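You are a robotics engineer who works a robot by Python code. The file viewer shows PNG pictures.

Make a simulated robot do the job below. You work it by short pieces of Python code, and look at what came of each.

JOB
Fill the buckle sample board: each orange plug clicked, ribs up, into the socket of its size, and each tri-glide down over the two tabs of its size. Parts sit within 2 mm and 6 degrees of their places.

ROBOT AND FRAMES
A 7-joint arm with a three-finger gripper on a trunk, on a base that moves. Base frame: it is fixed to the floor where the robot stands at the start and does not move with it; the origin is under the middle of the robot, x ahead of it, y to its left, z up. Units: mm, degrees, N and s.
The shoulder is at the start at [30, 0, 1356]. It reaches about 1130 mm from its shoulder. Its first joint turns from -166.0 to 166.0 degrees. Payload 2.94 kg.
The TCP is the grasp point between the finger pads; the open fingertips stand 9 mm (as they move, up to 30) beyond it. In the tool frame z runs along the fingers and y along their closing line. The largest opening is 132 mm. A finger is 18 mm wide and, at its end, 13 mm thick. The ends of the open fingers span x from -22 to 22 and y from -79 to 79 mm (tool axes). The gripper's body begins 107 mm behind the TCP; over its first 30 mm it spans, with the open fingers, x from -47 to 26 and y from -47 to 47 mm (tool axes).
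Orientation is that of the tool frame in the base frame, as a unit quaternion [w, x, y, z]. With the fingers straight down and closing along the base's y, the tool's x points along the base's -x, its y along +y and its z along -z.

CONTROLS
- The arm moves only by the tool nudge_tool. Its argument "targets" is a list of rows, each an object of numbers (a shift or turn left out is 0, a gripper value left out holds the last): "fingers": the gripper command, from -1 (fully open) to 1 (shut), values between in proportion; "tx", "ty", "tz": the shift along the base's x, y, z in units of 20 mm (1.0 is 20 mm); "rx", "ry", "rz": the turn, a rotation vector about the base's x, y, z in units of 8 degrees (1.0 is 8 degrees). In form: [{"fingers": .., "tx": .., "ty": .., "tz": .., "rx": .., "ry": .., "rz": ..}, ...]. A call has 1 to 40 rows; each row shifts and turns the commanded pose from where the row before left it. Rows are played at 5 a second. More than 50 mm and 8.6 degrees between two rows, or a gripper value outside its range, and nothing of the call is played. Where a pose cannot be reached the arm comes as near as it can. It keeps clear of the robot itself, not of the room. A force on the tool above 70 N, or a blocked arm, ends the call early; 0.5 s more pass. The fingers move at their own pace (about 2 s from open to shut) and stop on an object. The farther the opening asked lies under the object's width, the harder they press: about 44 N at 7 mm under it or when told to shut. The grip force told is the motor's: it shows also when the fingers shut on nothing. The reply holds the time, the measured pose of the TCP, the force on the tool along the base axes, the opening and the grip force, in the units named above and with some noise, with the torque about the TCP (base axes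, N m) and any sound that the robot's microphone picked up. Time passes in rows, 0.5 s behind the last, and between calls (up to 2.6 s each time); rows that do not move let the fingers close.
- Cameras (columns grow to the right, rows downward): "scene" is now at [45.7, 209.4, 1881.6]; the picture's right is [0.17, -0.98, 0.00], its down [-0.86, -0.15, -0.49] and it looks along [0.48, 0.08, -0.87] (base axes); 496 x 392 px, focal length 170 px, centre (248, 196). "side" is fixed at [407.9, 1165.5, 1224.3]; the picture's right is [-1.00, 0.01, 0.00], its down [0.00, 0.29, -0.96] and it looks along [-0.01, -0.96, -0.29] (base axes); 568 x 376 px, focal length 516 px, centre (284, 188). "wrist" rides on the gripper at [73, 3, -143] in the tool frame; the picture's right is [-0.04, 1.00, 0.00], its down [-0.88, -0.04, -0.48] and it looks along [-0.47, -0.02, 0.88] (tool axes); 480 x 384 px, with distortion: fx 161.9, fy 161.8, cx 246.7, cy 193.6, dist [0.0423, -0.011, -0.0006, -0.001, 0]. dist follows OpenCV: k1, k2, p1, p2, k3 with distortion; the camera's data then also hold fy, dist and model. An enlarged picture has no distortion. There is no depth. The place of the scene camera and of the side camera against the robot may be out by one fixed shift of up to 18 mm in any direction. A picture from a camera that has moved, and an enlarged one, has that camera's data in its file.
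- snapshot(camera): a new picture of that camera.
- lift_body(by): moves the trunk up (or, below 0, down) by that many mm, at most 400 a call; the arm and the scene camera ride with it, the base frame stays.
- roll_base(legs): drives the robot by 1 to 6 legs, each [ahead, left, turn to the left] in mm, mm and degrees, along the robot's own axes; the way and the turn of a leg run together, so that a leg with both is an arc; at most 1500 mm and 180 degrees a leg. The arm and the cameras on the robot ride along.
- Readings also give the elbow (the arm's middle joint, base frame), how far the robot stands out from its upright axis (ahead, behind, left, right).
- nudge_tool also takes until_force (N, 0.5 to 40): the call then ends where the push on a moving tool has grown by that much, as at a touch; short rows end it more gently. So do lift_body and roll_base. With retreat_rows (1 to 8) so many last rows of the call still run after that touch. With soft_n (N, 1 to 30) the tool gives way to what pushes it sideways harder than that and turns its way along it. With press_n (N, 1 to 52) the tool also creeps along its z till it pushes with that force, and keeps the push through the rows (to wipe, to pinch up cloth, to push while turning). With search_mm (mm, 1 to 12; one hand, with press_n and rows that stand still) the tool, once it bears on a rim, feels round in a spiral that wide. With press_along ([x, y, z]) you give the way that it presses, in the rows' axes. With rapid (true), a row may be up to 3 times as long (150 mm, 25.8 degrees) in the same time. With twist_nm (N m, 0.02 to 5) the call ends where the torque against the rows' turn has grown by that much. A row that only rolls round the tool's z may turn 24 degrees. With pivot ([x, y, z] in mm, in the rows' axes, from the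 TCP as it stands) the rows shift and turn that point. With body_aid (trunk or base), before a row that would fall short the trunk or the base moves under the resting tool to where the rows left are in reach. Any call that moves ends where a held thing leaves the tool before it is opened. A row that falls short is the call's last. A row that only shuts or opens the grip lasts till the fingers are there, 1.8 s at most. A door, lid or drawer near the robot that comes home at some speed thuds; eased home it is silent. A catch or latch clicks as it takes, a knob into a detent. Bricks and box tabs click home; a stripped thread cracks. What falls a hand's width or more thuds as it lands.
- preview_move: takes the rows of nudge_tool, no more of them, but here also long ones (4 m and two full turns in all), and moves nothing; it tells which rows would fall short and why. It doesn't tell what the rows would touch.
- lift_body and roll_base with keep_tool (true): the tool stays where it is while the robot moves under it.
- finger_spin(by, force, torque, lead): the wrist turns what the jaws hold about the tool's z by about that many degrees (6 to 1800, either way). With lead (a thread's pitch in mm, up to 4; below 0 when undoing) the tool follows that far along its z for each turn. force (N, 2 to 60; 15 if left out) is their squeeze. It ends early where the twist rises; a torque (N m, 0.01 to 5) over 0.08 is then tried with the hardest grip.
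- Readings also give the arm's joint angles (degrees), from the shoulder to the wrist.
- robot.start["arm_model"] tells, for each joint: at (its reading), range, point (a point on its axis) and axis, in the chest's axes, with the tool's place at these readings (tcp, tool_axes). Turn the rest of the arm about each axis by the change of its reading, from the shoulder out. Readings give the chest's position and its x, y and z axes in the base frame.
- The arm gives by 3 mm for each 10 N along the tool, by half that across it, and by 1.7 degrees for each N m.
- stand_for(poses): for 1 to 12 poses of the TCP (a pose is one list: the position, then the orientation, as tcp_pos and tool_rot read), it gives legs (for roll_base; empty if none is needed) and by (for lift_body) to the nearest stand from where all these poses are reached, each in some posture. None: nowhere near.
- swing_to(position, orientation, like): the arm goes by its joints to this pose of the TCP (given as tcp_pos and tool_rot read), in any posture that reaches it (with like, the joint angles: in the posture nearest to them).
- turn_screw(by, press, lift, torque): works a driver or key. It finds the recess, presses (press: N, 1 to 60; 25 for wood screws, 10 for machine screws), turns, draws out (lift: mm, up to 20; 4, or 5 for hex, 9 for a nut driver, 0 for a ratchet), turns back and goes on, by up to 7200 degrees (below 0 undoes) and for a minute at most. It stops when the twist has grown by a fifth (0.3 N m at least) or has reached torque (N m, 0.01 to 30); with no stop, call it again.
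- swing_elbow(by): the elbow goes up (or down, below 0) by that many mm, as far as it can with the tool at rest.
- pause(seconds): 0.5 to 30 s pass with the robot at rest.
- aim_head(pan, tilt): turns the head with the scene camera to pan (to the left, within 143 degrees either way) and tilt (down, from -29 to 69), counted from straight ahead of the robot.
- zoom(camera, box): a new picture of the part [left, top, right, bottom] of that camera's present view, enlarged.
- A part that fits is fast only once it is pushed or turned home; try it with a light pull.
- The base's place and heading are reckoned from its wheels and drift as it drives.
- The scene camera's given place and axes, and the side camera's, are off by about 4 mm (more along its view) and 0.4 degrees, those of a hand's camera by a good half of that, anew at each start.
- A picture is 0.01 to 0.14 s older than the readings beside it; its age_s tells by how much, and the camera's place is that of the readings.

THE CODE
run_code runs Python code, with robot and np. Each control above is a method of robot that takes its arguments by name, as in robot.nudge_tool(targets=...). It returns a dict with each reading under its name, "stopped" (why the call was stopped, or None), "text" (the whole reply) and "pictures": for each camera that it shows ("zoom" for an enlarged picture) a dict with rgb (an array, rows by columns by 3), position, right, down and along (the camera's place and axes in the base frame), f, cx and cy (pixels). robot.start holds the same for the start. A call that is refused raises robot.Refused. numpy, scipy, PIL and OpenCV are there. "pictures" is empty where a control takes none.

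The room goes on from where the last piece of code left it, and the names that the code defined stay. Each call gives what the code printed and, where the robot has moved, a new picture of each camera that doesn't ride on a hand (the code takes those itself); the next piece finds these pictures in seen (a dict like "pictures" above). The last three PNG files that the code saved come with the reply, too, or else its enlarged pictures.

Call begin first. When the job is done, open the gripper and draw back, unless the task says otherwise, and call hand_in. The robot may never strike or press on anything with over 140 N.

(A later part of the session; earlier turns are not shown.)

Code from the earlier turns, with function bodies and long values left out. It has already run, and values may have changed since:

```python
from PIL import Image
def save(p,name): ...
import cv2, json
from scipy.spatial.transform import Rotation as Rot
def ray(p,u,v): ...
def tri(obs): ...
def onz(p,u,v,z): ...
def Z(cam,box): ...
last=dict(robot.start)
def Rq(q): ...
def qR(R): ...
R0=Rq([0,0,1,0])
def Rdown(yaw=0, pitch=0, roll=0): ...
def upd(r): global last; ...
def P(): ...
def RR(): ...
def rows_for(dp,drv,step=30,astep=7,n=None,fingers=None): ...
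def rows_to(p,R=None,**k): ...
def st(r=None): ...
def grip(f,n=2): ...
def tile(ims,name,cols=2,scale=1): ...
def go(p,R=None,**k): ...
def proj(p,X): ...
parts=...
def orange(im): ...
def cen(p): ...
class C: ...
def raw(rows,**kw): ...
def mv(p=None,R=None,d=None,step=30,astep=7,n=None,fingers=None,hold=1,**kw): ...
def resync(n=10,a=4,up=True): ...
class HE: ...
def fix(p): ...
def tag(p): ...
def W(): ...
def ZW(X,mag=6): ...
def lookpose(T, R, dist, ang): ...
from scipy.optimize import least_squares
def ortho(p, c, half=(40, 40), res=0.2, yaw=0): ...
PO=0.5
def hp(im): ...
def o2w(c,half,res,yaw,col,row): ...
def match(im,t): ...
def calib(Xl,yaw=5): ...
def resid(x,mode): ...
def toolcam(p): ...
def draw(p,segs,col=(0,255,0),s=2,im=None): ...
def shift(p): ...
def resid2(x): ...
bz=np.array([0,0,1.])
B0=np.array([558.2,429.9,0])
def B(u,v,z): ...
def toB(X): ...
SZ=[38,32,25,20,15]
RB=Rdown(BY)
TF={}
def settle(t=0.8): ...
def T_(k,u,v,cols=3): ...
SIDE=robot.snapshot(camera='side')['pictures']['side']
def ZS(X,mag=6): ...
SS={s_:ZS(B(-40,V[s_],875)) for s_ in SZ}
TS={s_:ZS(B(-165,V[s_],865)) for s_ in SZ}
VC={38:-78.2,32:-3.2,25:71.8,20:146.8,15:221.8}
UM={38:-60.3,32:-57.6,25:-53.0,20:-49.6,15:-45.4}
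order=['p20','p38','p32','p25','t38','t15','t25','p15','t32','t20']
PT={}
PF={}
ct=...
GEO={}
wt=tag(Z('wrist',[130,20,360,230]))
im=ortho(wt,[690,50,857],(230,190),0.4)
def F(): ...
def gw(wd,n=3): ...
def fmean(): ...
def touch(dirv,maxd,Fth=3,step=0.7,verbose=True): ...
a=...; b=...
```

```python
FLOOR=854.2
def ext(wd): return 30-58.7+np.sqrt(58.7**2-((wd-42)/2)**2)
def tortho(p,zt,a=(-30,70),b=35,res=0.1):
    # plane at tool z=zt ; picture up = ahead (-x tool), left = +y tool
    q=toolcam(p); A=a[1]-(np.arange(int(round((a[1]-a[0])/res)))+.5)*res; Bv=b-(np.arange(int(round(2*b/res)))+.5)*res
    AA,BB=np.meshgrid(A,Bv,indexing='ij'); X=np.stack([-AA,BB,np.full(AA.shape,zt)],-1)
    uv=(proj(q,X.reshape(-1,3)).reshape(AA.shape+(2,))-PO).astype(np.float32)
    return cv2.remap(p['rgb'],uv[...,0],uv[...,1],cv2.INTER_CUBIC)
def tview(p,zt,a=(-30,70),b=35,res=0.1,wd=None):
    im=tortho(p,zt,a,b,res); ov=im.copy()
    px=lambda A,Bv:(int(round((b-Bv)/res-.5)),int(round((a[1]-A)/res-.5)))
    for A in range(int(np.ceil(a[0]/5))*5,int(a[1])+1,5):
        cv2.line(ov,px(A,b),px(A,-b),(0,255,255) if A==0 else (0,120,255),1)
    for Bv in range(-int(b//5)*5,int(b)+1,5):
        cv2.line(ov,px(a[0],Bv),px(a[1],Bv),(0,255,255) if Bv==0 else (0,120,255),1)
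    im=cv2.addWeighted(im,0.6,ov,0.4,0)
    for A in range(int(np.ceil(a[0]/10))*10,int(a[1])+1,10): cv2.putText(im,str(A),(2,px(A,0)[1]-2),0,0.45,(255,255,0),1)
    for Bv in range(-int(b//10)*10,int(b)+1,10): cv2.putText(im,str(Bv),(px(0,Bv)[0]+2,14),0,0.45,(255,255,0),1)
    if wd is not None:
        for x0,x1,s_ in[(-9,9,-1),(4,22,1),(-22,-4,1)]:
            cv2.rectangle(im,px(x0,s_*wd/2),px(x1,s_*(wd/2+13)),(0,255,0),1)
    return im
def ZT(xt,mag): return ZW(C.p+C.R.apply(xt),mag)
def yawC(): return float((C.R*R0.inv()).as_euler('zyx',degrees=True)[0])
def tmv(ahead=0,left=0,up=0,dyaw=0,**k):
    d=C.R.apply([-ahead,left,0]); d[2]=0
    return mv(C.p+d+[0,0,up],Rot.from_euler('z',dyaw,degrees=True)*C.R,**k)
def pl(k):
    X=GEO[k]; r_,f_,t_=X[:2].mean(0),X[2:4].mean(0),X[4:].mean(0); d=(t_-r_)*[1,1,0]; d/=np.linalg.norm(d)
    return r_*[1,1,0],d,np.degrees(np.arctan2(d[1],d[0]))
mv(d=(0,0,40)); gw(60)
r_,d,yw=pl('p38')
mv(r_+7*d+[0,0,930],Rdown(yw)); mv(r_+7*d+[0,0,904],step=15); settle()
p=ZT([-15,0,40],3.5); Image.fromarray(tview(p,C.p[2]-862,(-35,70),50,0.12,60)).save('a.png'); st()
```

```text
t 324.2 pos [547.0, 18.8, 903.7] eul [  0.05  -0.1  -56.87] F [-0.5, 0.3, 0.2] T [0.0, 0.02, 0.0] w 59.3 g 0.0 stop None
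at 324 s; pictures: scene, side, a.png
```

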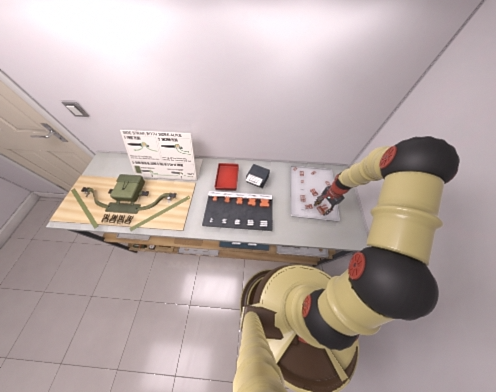

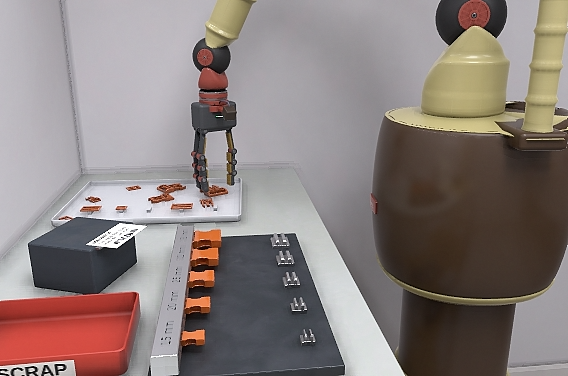

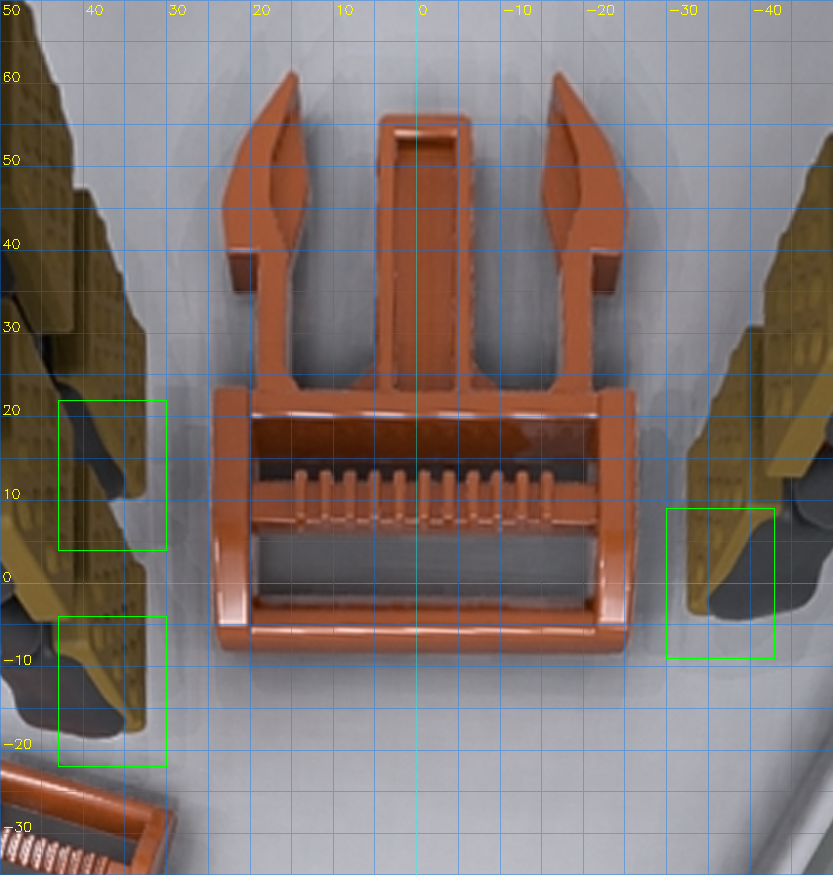

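```python
tmv(ahead=1.5,left=-1); mv([C.p[0],C.p[1],888],step=6); L=touch((0,0,-1),2.8,1.5); settle()
p=ZT([-15,0,25],3.5); a=tview(p,C.p[2]-862,(-35,70),50,0.15,60); st()
gw(40,5); st(); p=ZT([-15,0,25],3.5); b=tview(p,C.p[2]-862,(-35,70),50,0.15)
tile([a,b],'a.png',2)
```

```text
cmd [544.74  15.99 887.3 ] read [545.4  15.7 888.5] F [-0.3 -0.8 -0.7]
  cmd [544.74  15.99 886.6 ] read [546.2  15.4 887.6] F [-0.2 -1.2  0.6]
  cmd [544.74  15.99 885.9 ] read [547.7  14.3 886. ] F [ 0.6 -0.3 -0.8]
  cmd [544.74  15.99 885.2 ] read [547.   15.1 886. ] F [ 0.3  0.1 -0.1]
t 330.8 pos [547.0, 15.0, 886.0] eul [  0.05  -0.1  -56.87] F [-0.2, -0.2, -0.8] T [0.0, 0.02, -0.01] w 59.3 g 0.0 stop None
t 333.0 pos [546.1, 14.9, 885.1] eul [ -0.05   0.1  -56.87] F [0.4, 2.0, -0.7] T [-0.02, 0.03, -0.02] w 50.1 g 38.8 stop None
at 333 s; pictures: scene, side, a.png
```

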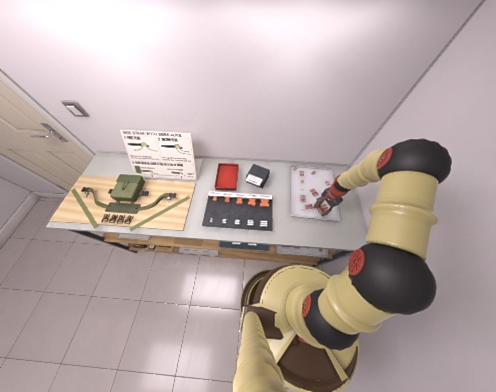

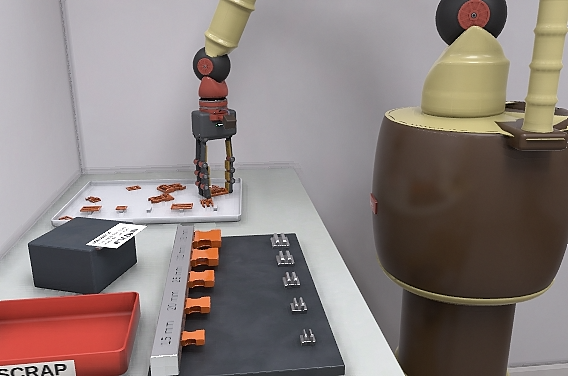

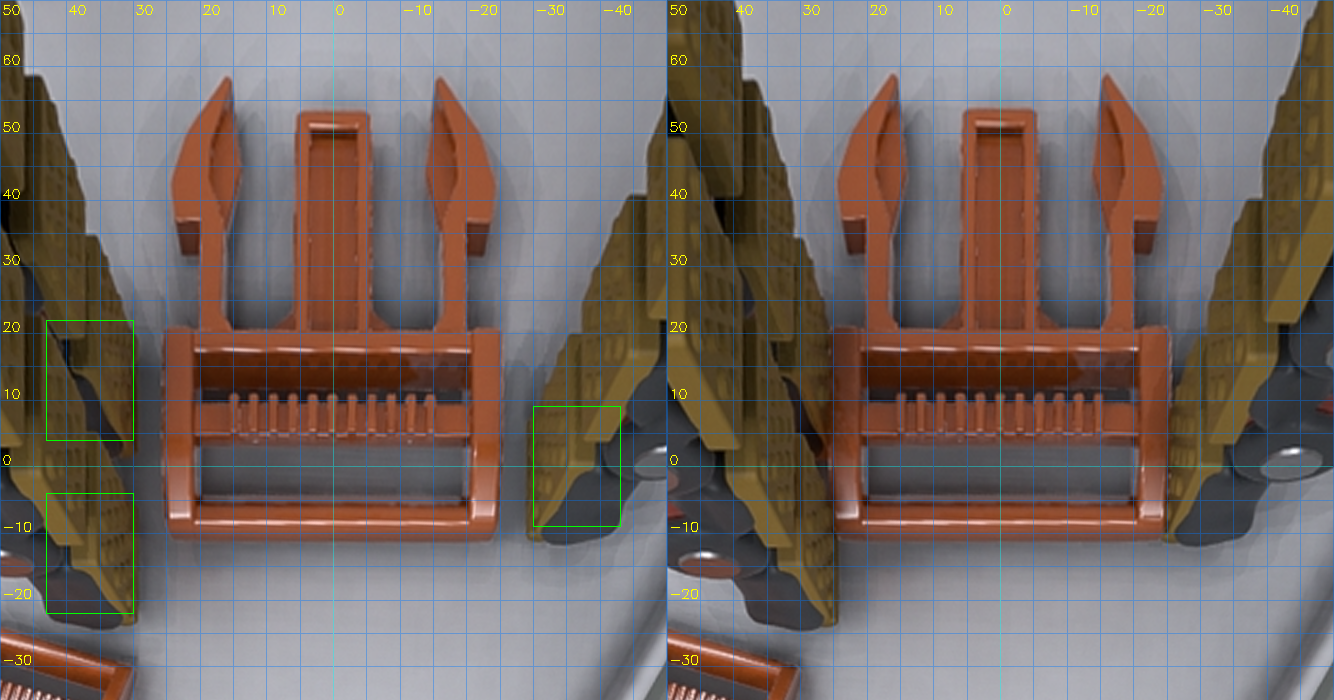

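```python
mv(d=(0,0,15),step=5); st(); mv(d=(0,0,50)); 
mv(B(-127,VC[38],950),RB); settle(); st()
# side camera: mouth corners (near top, far top, near bottom) 
def S_(k,u,v): return (u-568*(k%3),v-376*(k//3))
sp={38:[(355,170),(354,103),(356,210)],32:[(918,164),(917,99),(918,205)],25:[(1474,160),(1473,98),(1474,198)],20:[(329,528),(329,469),(329,564)],15:[(884,530),(884,475),(884,563)]}
SWD={38:49.7,32:41.6,25:32.4,20:25.8,15:19.3}
def rs(x):
    e=[]
    for k,s_ in enumerate(SZ):
        q=dict(SS[s_]); q['position']=np.array(q['position'])+x[:3]
        Rr=Rot.from_rotvec(np.radians(x[3:6]))
        for a in('right','down','along'): q[a]=Rr.apply(q[a])
        h=x[6+k]
        X=[B(UM[s_],VC[s_]+SWD[s_]/2,884.7+h/2),B(UM[s_],VC[s_]-SWD[s_]/2,884.7+h/2),B(UM[s_],VC[s_]+SWD[s_]/2,884.7-h/2)]
        e+=list((proj(q,X)-np.array([S_(k,*c) for c in sp[s_]])).ravel()/2)
    return np.r_[e,x[:3]/12,x[3:6]/0.4]
s=least_squares(rs,np.r_[np.zeros(6),10*np.ones(5)]); print(s.x, np.round(rs(s.x)[:30]*2,1))
SX=s.x.copy()
def sfix(p):
    q=dict(p); q['position']=np.array(q['position'])+SX[:3]; Rr=Rot.from_rotvec(np.radians(SX[3:6]))
    for a in('right','down','along'): q[a]=Rr.apply(q[a])
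    return q
def ZS(X,mag=6):
    u,v=proj(sfix(SIDE),X)[0]; bw,bh=568/mag/2,376/mag/2
    u=min(max(u,bw),568-bw);v=min(max(v,bh),376-bh)
    return sfix(Z('side',[u-bw,v-bh,u+bw,v+bh]))
# pedestal top corners: wrist (front-left,front-right,back-left,back-right) ; side
tw={38:[(100,131),(310,118),(119,291),(313,278)],32:[(599,141),(773,130),(615,284),(777,273)],25:[(1104,139),(1240,130),(1116,263),(1244,254)],20:[(150,531),(259,524),(162,640),(263,633)],15:[(650,532),(730,527),(659,625),(734,619)]}
ts={38:[(313,133),(327,185),(214,137),(226,189)],32:[(882,129),(898,178),(787,133),(799,183)],25:[(1450,124),(1466,169),(1363,127),(1376,173)],20:[(319,493),(333,537),(234,498),(245,542)],15:[(890,503),(903,544),(811,508),(821,548)]}
PED={}
for k,s_ in enumerate(SZ):
    c=[tri([(TF[s_],*T_(k,*a)),(sfix(TS[s_]),*S_(k,*b))]) for a,b in zip(tw[s_],ts[s_])]
    X=toB(np.array([x[0] for x in c])); PED[s_]=X
    print(s_,'c',X.mean(0),'len v %.1f len u %.1f'%((X[1,1]+X[3,1]-X[0,1]-X[2,1])/2,(X[2,0]+X[3,0]-X[0,0]-X[1,0])/2),[x[1][0] for x in c])
```

```text
t 334.1 pos [546.1, 13.8, 899.9] eul [ -0.1   -0.05 -56.87] F [-0.1, 0.5, -0.1] T [0.01, 0.01, -0.02] w 50.1 g 38.9 stop None
t 339.2 pos [439.9, 340.8, 949.5] eul [ 0.22 -0.12  5.04] F [-0.4, 0.3, 0.8] T [0.01, -0.04, 0.03] w 50.1 g 38.7 stop None
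[ 0.76  9.98  5.56 -0.02 -0.05 -0.17 12.4  11.69  9.97  8.67  7.32] [-2.8 -0.5  0.5  0.9 -2.2  0.3 -1.4  0.2  2.5  0.3  0.4  0.5 -1.2 -1.3  3.2 -0.1  0.5 -1.3 -0.9  0.1  3.  -0.3  0.9 -0.1 -2.8  0.6  1.5  0.  -1.
  0.6]
38 c [-163.28  -80.52  872.86] len v 37.6 len u 29.3 [0.01, 0.29, 0.3, 0.45]
32 c [-163.74   -5.3   873.39] len v 31.2 len u 26.1 [0.53, 0.56, 0.4, 0.25]
25 c [-165.34   70.64  874.18] len v 24.3 len u 22.1 [0.19, 0.05, 0.09, 0.06]
20 c [-165.93  144.45  873.56] len v 19.4 len u 19.6 [0.79, 0.77, 0.82, 0.7]
15 c [-167.01  220.39  874.05] len v 14.2 len u 16.4 [0.57, 0.62, 0.72, 0.53]
at 339 s; pictures: scene, side
```

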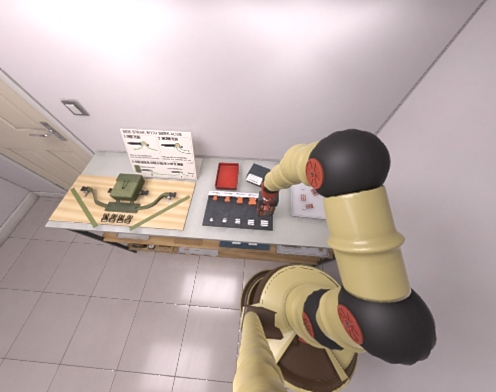

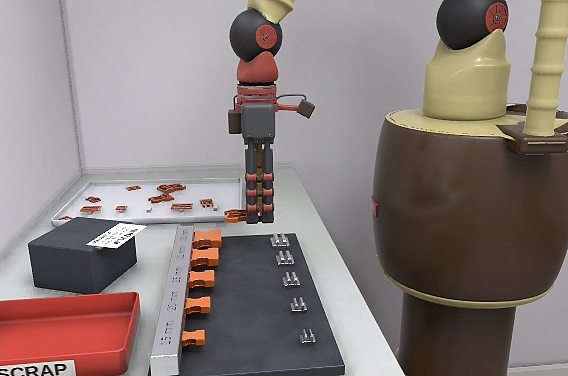

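```python
MW={s_:B(UM[s_],VC[s_],884.7) for s_ in SZ}; PW={s_:B(*PED[s_].mean(0)) for s_ in SZ}
BY=5.85; bx=np.array([np.cos(np.radians(BY)),np.sin(np.radians(BY)),0]); by=np.array([-bx[1],bx[0],0]); RB=Rdown(BY)
for s_ in SZ:
    print(s_,toB(MW[s_]),toB(PW[s_])); UM[s_],VC[s_]=toB(MW[s_])[:2]
SH={38:12.8,32:11.7,25:10.1,20:8.8,15:7.4}
mv(B(UM[38]-58.5-6,VC[38],925),RB); mv(B(UM[38]-58.5-6,VC[38],909),step=4); settle(); st()
pw=ZT([-55,0,22],5); ps=ZS(MW[38]-10*bx)
Image.fromarray(tview(pw,20,(10,100),35,0.1)).save('a.png'); tile([ps],'b.png',1,2.5); tile([pw],'c.png',1,2)
```

```text
38 [-61.45 -77.3  884.7 ] [-164.45  -78.09  872.86]
32 [-57.64  -2.35 884.7 ] [-163.8    -2.87  873.39]
25 [-51.93  72.58 884.7 ] [-164.27   73.09  874.18]
20 [-47.42 147.52 884.7 ] [-163.77  146.9   873.56]
15 [-42.1  222.45 884.7 ] [-163.72  222.84  874.05]
t 342.1 pos [442.7, 339.4, 910.2] eul [-0.01 -0.11  5.96] F [0.7, 0.0, 0.7] T [-0.01, -0.01, -0.01] w 50.1 g 38.6 stop None
at 342 s; pictures: scene, side, a.png, b.png, c.png
```

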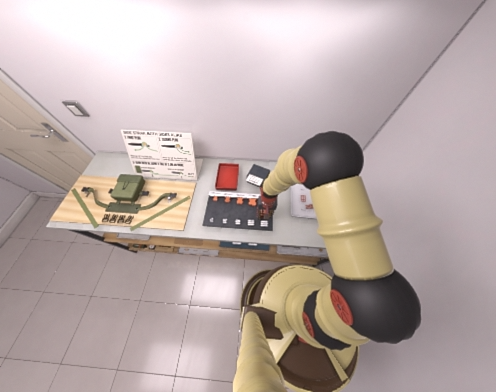

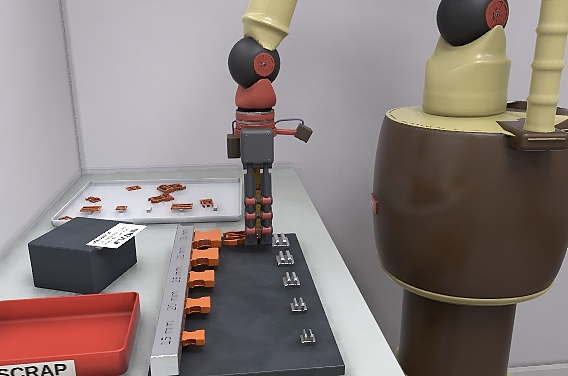

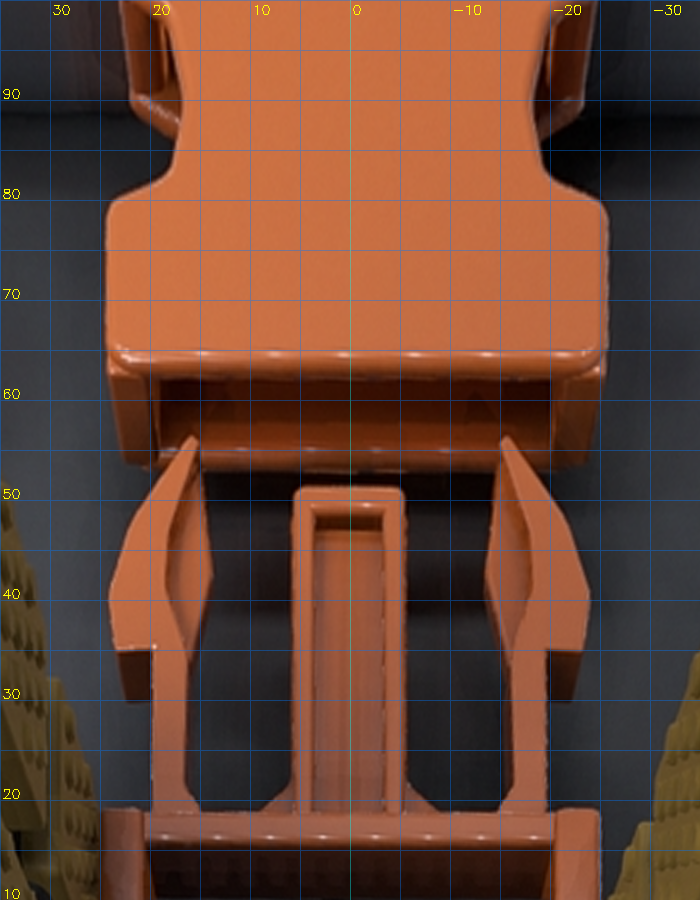

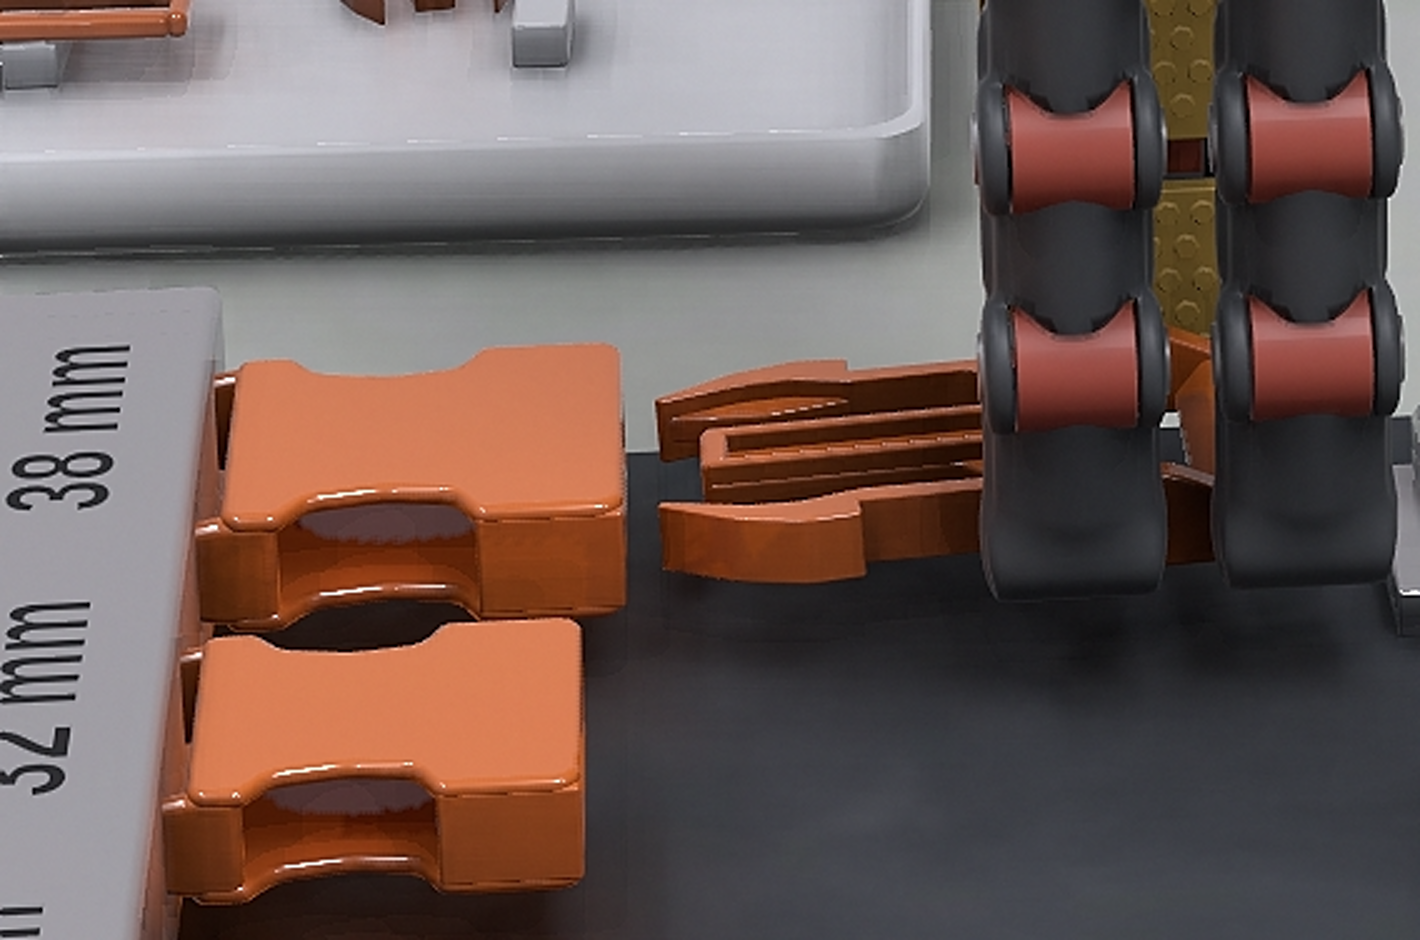

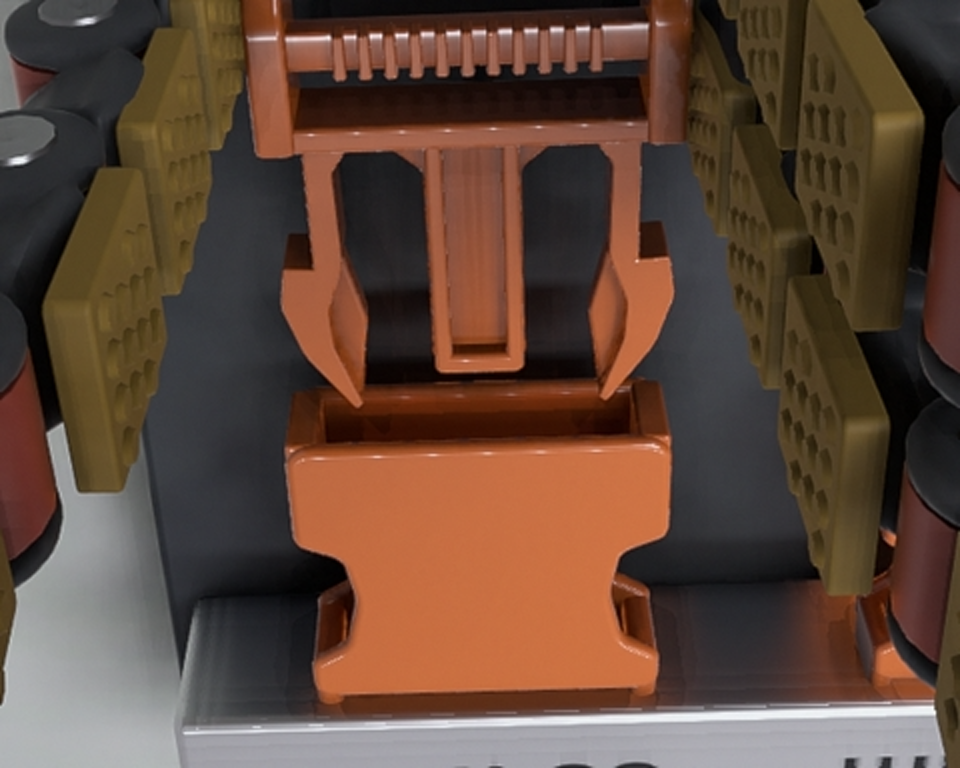

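```python
def sview(p,v,ur,zr,res=0.08,grid=True,u0=0,z0=0):
    # plane v=const of the board; picture left = +u (as the side camera sees it), up = +z
    U=ur[1]-(np.arange(int(round((ur[1]-ur[0])/res)))+.5)*res; Zz=zr[1]-(np.arange(int(round((zr[1]-zr[0])/res)))+.5)*res
    ZZ,UU=np.meshgrid(Zz+z0,U+u0,indexing='ij'); X=B0+UU[...,None]*bx+v*by+ZZ[...,None]*bz
    uv=(proj(p,X.reshape(-1,3)).reshape(UU.shape+(2,))-PO).astype(np.float32)
    im=cv2.remap(p['rgb'],uv[...,0],uv[...,1],cv2.INTER_CUBIC)
    if grid:
        ov=im.copy(); px=lambda u,z:(int(round((ur[1]-u)/res-.5)),int(round((zr[1]-z)/res-.5)))
        for u in range(int(np.ceil(ur[0]/5))*5,int(ur[1])+1,5): cv2.line(ov,px(u,zr[0]),px(u,zr[1]),(0,255,255) if u==0 else (0,120,255),1)
        for z in range(int(np.ceil(zr[0]/5))*5,int(zr[1])+1,5): cv2.line(ov,px(ur[0],z),px(ur[1],z),(0,255,255) if z==0 else (0,120,255),1)
        im=cv2.addWeighted(im,0.6,ov,0.4,0)
        for u in range(int(np.ceil(ur[0]/10))*10,int(ur[1])+1,10): cv2.putText(im,str(u),(px(u,0)[0]+2,14),0,0.45,(255,255,0),1)
        for z in range(int(np.ceil(zr[0]/5))*5,int(zr[1])+1,5): cv2.putText(im,str(z),(2,px(0,z)[1]-2),0,0.45,(255,255,0),1)
    return im
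def rot_about(Rn,xt,**k):
    X=C.p+C.R.apply(xt); return mv(X-Rn.apply(xt),Rn,**k)
def bmv(du=0,dv=0,dz=0,**k): return mv(d=du*bx+dv*by+dz*bz,**k)
def look(s_,tip,zt=20):
    pw=ZT([-tip+5,0,24],5 if s_>30 else 6); ps=ZS(MW[s_]-8*bx)
    h=SWD[s_]/2+8
    a=tview(pw,zt,(tip-45,tip+25),h,0.08); b=sview(ps,VC[s_],(-50,25),(-22,22),0.07,True,UM[s_],884.7)
    Image.fromarray(a).save('a.png'); Image.fromarray(b).save('b.png'); return pw,ps
rot_about(Rdown(BY,-3.3),[-58,0,27],astep=1); bmv(dv=-0.7,du=1); settle(); st()
pw,ps=look(38,58,22)
```

```text
t 344.5 pos [441.8, 339.8, 906.0] eul [ 0.07 -3.1   5.96] F [-0.1, -0.8, -0.6] T [0.02, 0.01, 0.04] w 50.1 g 38.4 stop None
at 345 s; pictures: scene, side, a.png, b.png
```

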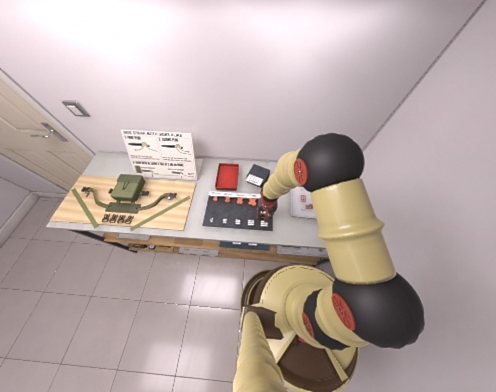

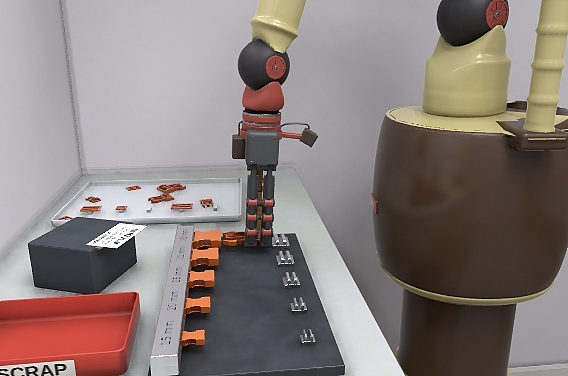

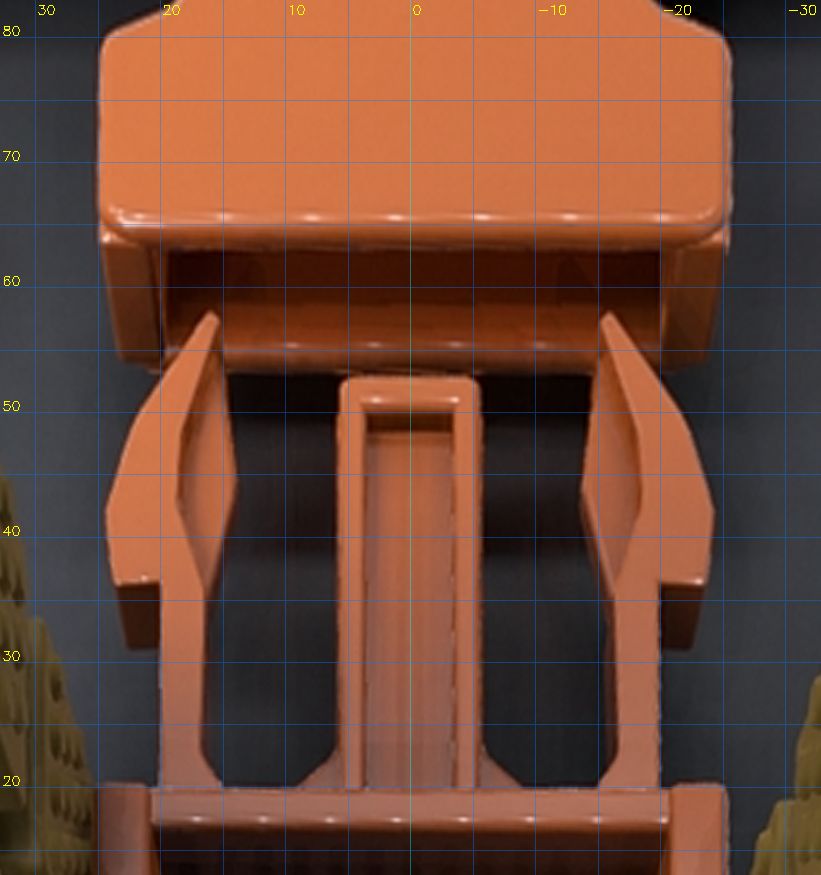

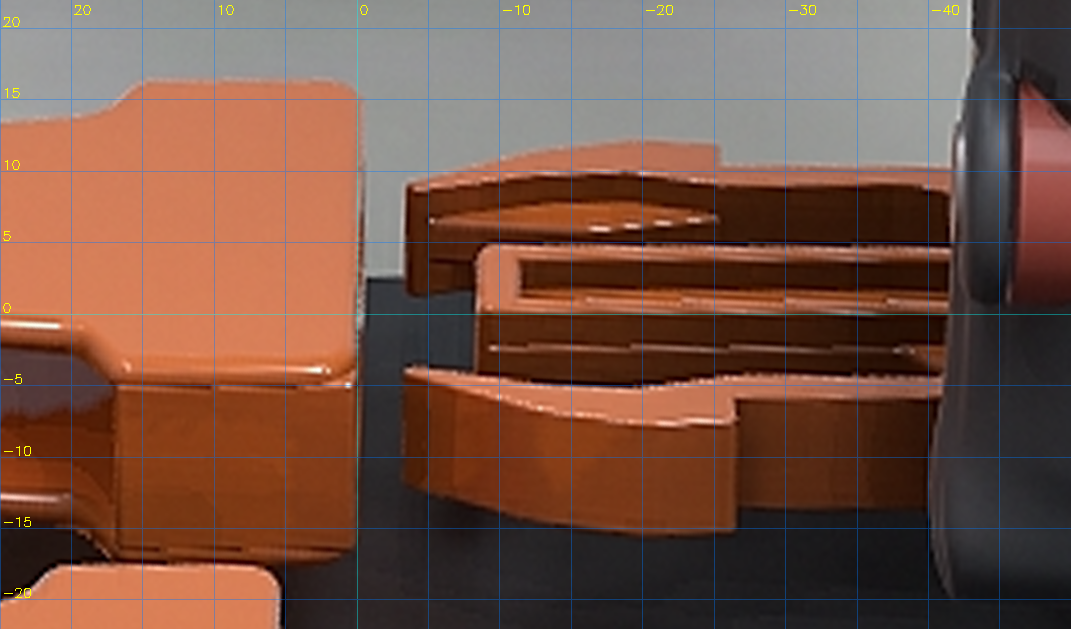

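```python
def FB(f): return np.array([f@bx,f@by,f[2]])
def snd(r):
    return [l for l in r['text'].split('\n') if any(k in l.lower() for k in('sound','click','heard','thud','snap','crack'))]
def push(dist,step=2,Fmax=12,Flat=8,f0=None):
    if f0 is None: f0=np.zeros(3)
    s_=0
    while s_<dist-1e-6:
        ds=min(step,dist-s_); r=bmv(du=ds,hold=2); s_+=ds; f=FB(F()-f0)
        print('%.1f'%s_,'cmd',toB(C.p),'read',toB(P()),'F',f,'T',FB(np.array(r['torque'])),'w',r['width'],snd(r))
        if -f[0]>Fmax or abs(f[1])>Flat or abs(f[2])>Flat or r['stopped'] or snd(r): break
    return s_
bmv(dv=-0.3,dz=1.1); settle()
push(14)
pw,ps=look(38,58,22)
```

```text
2.0 cmd [-124.41  -78.3   906.72] read [-123.12  -79.26  907.5 ] F [0.04 0.4  0.7 ] T [ 0.01 -0.    0.01] w 50.1 []
4.0 cmd [-122.41  -78.3   906.72] read [-121.21  -78.25  905.7 ] F [-0.98  0.2   0.8 ] T [ 0.    0.04 -0.03] w 50.1 []
6.0 cmd [-120.41  -78.3   906.72] read [-120.73  -78.5   905.6 ] F [-0.25  0.53  0.1 ] T [-0.01  0.01  0.02] w 50.1 []
8.0 cmd [-118.41  -78.3   906.72] read [-116.83  -79.71  906.7 ] F [-0.34 -0.37  0.5 ] T [-0.01  0.01 -0.02] w 50.1 []
10.0 cmd [-116.41  -78.3   906.72] read [-115.99  -78.39  906.5 ] F [-0.69  1.08 -0.4 ] T [ 0.01  0.01 -0.01] w 50.1 []
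12.0 cmd [-114.41  -78.3   906.72] read [-114.85  -79.01  907.1 ] F [-1.21  1.93 -0.5 ] T [0.05 0.   0.07] w 50.1 []
14.0 cmd [-112.41  -78.3   906.72] read [-112.41  -78.75  907.3 ] F [-3.04  1.72  0.  ] T [0.06 0.03 0.08] w 50.1 []
at 351 s; pictures: scene, side, a.png, b.png
```

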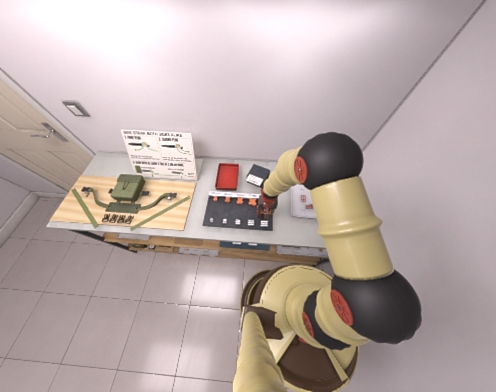

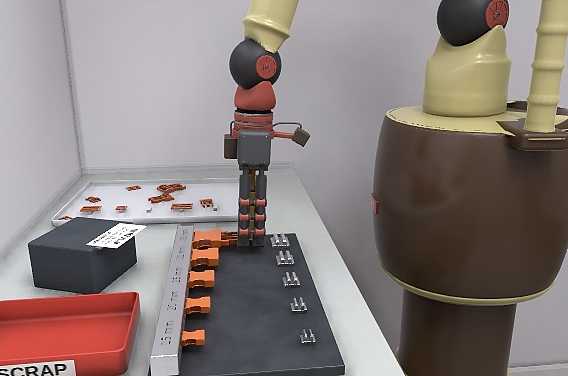

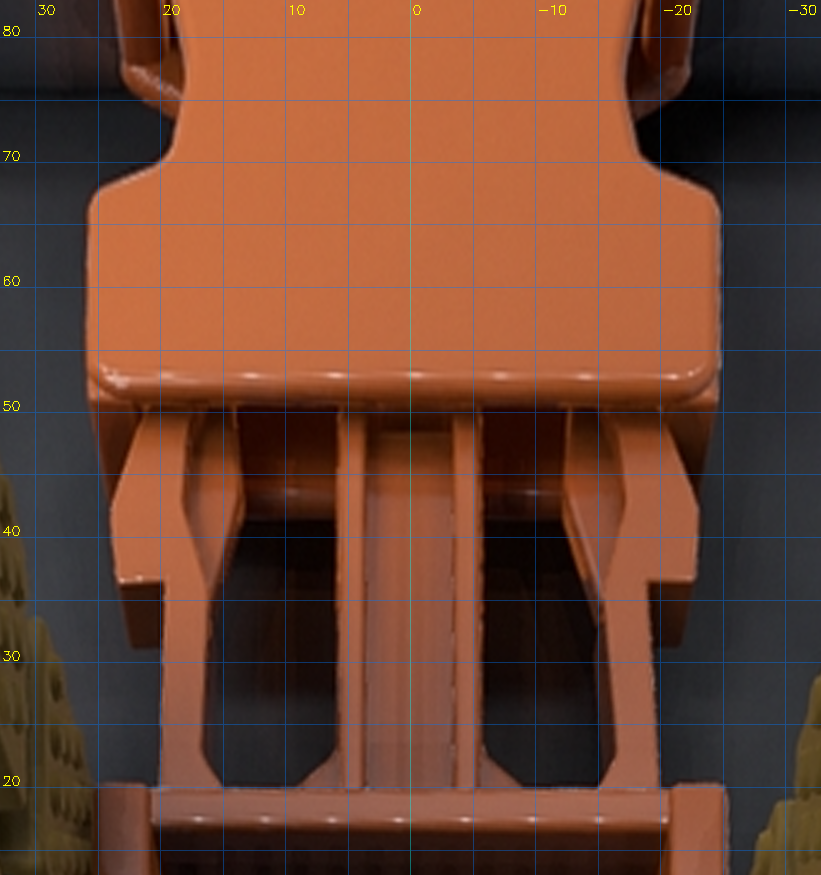

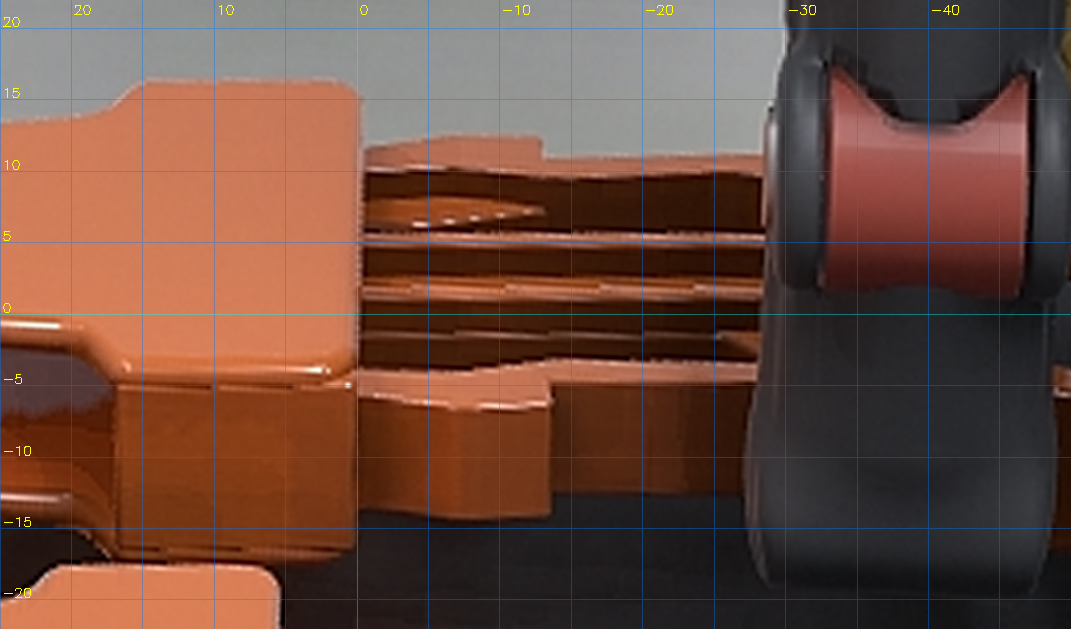

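```python
bmv(dv=0.6); push(27,Fmax=22)
pw,ps=look(38,45,22)
```

```text
2.0 cmd [-110.41  -77.7   906.72] read [-110.2   -76.77  906.9 ] F [-3.1   0.12  0.2 ] T [-0.02  0.11 -0.01] w 50.1 []
4.0 cmd [-108.41  -77.7   906.72] read [-109.46  -77.45  906.5 ] F [-5.75  0.79  0.3 ] T [0.03 0.12 0.  ] w 50.1 []
6.0 cmd [-106.41  -77.7   906.72] read [-109.43  -79.06  906.3 ] F [-7.25 -0.16  0.4 ] T [0.02 0.17 0.02] w 50.1 []
8.0 cmd [-104.41  -77.7   906.72] read [-108.21  -77.98  905.4 ] F [-8.35 -0.05  1.5 ] T [-0.    0.17  0.01] w 50.1 []
10.0 cmd [-102.41  -77.7   906.72] read [-106.37  -78.67  907.5 ] F [-10.89   0.61   2.4 ] T [0.   0.2  0.03] w 50.1 []
12.0 cmd [-100.41  -77.7   906.72] read [-99.39 -78.18 905.9 ] F [-4.03 -1.09 -0.7 ] T [-0.04  0.1  -0.01] w 50.1 []
14.0 cmd [-98.41 -77.7  906.72] read [-99.08 -78.11 906.  ] F [-4.32  1.05  0.2 ] T [-0.01  0.08 -0.02] w 50.1 []
16.0 cmd [-96.41 -77.7  906.72] read [-97.71 -79.46 906.3 ] F [-5.53 -0.04  0.5 ] T [0.03 0.12 0.01] w 50.1 []
18.0 cmd [-94.41 -77.7  906.72] read [-95.9  -78.53 906.8 ] F [-6.06  0.72 -0.2 ] T [-0.02  0.12  0.01] w 50.1 []
20.0 cmd [-92.41 -77.7  906.72] read [-93.98 -77.42 906.5 ] F [-4.2  -0.78 -1.8 ] T [-0.01  0.15  0.01] w 50.1 []
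22.0 cmd [-90.41 -77.7  906.72] read [-90.88 -79.55 906.7 ] F [-5.08 -0.49  0.3 ] T [-0.03  0.15 -0.04] w 50.1 []
24.0 cmd [-88.41 -77.7  906.72] read [-89.26 -77.51 907.3 ] F [-5.69 -0.62  0.3 ] T [-0.    0.09 -0.02] w 50.1 []
26.0 cmd [-86.41 -77.7  906.72] read [-87.33 -77.3  907.3 ] F [-5.22 -0.87 -0.5 ] T [-0.03  0.13  0.  ] w 50.1 []
27.0 cmd [-85.41 -77.7  906.72] read [-85.29 -77.01 907.1 ] F [-5.71  0.18 -0.5 ] T [-0.04  0.1   0.02] w 50.1 []
at 361 s; pictures: scene, side, a.png, b.png
```

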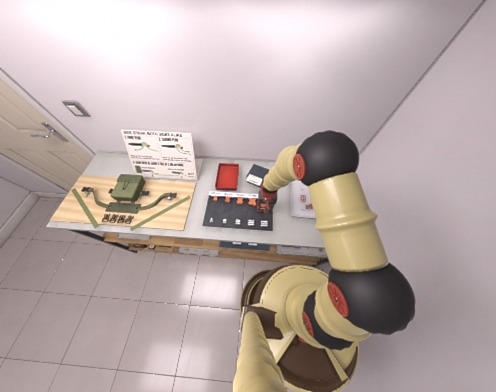

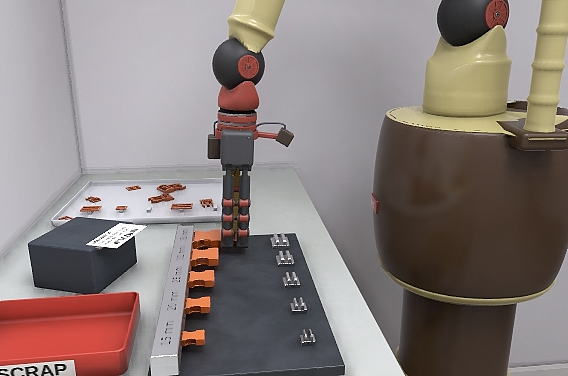

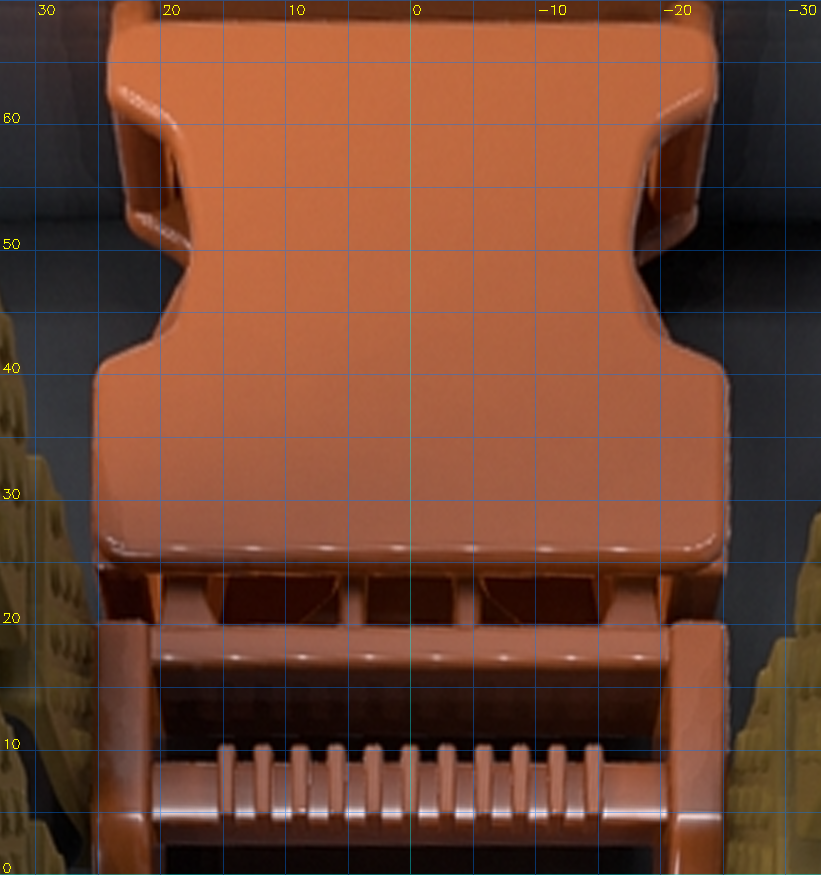

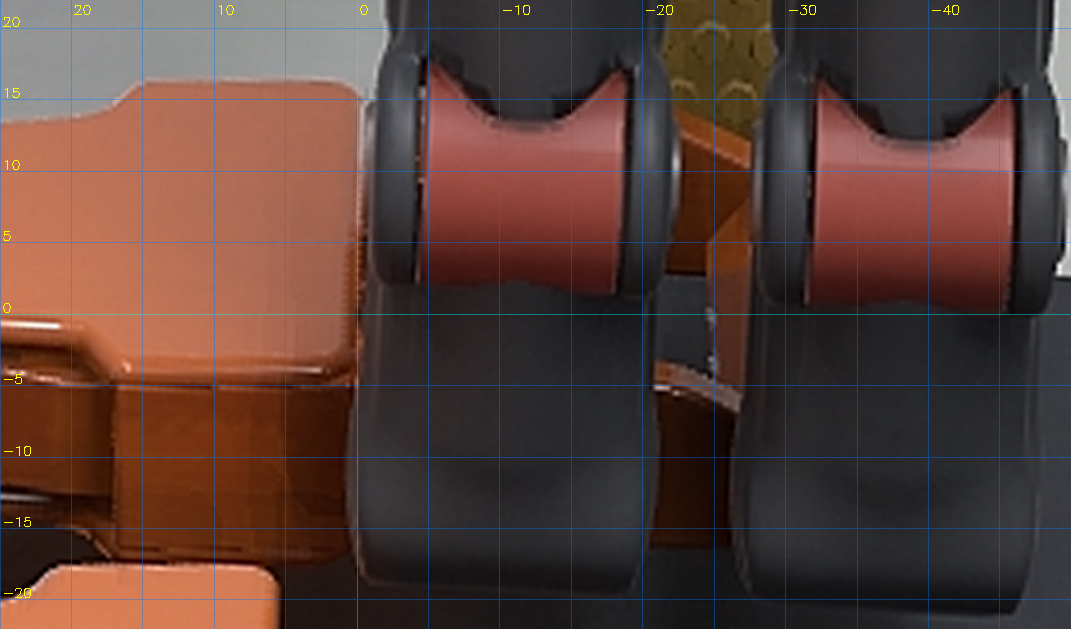

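```python
push(8,step=1,Fmax=16)
print(last['text'])
pw,ps=look(38,45,22)
```

```text
1.0 cmd [-84.41 -77.7  906.72] read [-84.79 -76.96 907.1 ] F [-4.39 -0.66 -0.8 ] T [-0.03  0.12  0.02] w 50.1 []
2.0 cmd [-83.41 -77.7  906.72] read [-85.29 -77.91 908.2 ] F [-8.49 -0.44  3.3 ] T [0.05 0.17 0.07] w 50.1 []
3.0 cmd [-82.41 -77.7  906.72] read [-85.09 -77.93 908.3 ] F [-9.7   0.49  2.8 ] T [0.05 0.19 0.16] w 50.1 []
4.0 cmd [-81.41 -77.7  906.72] read [-85.   -78.04 908.2 ] F [-12.45   1.17   4.5 ] T [0.08 0.18 0.2 ] w 50.1 []
5.0 cmd [-80.41 -77.7  906.72] read [-84.8  -78.06 908.3 ] F [-15.11   1.65   3.1 ] T [0.1  0.27 0.29] w 50.1 []
BIG ERR [-4.82 -1.91  0.38] clock: 365.5
tcp_pos: [482.3, 342.6, 907.1]
tool_rot: [0.021, -0.058, 0.998, 0.002]
wrist_force: [-16.7, 0.1, 4.9]
mean force: [-15.93, 0.19, 4.11]
torque: [0.02, 0.34, 0.33]
width: 50.1
grip_force: 38.4
joint angles: [-23.5, 16.1, 44.9, 95.9, -1.5, 20.6, 18.2]
elbow: [286.3, 258.1, 1538.4]
joints allow a turn about the tool's z of: [150.0, -190.0]
trunk travel left (down, up): [-319.0, 221.0]
robot x, y, heading: [-0.7, 146.3, -0.1]
stands out: [533.0, 270.0, 289.0, 270.0]
chest position: [1.8, 152.0, 1251.7]
chest axes: [[1.0, -0.0015, -0.0013], [0.0015, 1.0, -0.0024], [0.0013, 0.0023, 1.0]]
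head pan, tilt: [10.0, 60.6]
6.0 cmd [-79.41 -77.7  906.72] read [-84.4  -79.11 907.1 ] F [-16.6   1.8   4.9] T [0.05 0.34 0.33] w 50.1 []
clock: 365.5
tcp_pos: [482.3, 342.6, 907.1]
tool_rot: [0.021, -0.058, 0.998, 0.002]
wrist_force: [-16.7, 0.1, 4.9]
mean force: [-15.93, 0.19, 4.11]
torque: [0.02, 0.34, 0.33]
width: 50.1
grip_force: 38.4
joint angles: [-23.5, 16.1, 44.9, 95.9, -1.5, 20.6, 18.2]
elbow: [286.3, 258.1, 1538.4]
joints allow a turn about the tool's z of: [150.0, -190.0]
trunk travel left (down, up): [-319.0, 221.0]
robot x, y, heading: [-0.7, 146.3, -0.1]
stands out: [533.0, 270.0, 289.0, 270.0]
chest position: [1.8, 152.0, 1251.7]
chest axes: [[1.0, -0.0015, -0.0013], [0.0015, 1.0, -0.0024], [0.0013, 0.0023, 1.0]]
head pan, tilt: [10.0, 60.6]
at 366 s; pictures: scene, side, a.png, b.png
```

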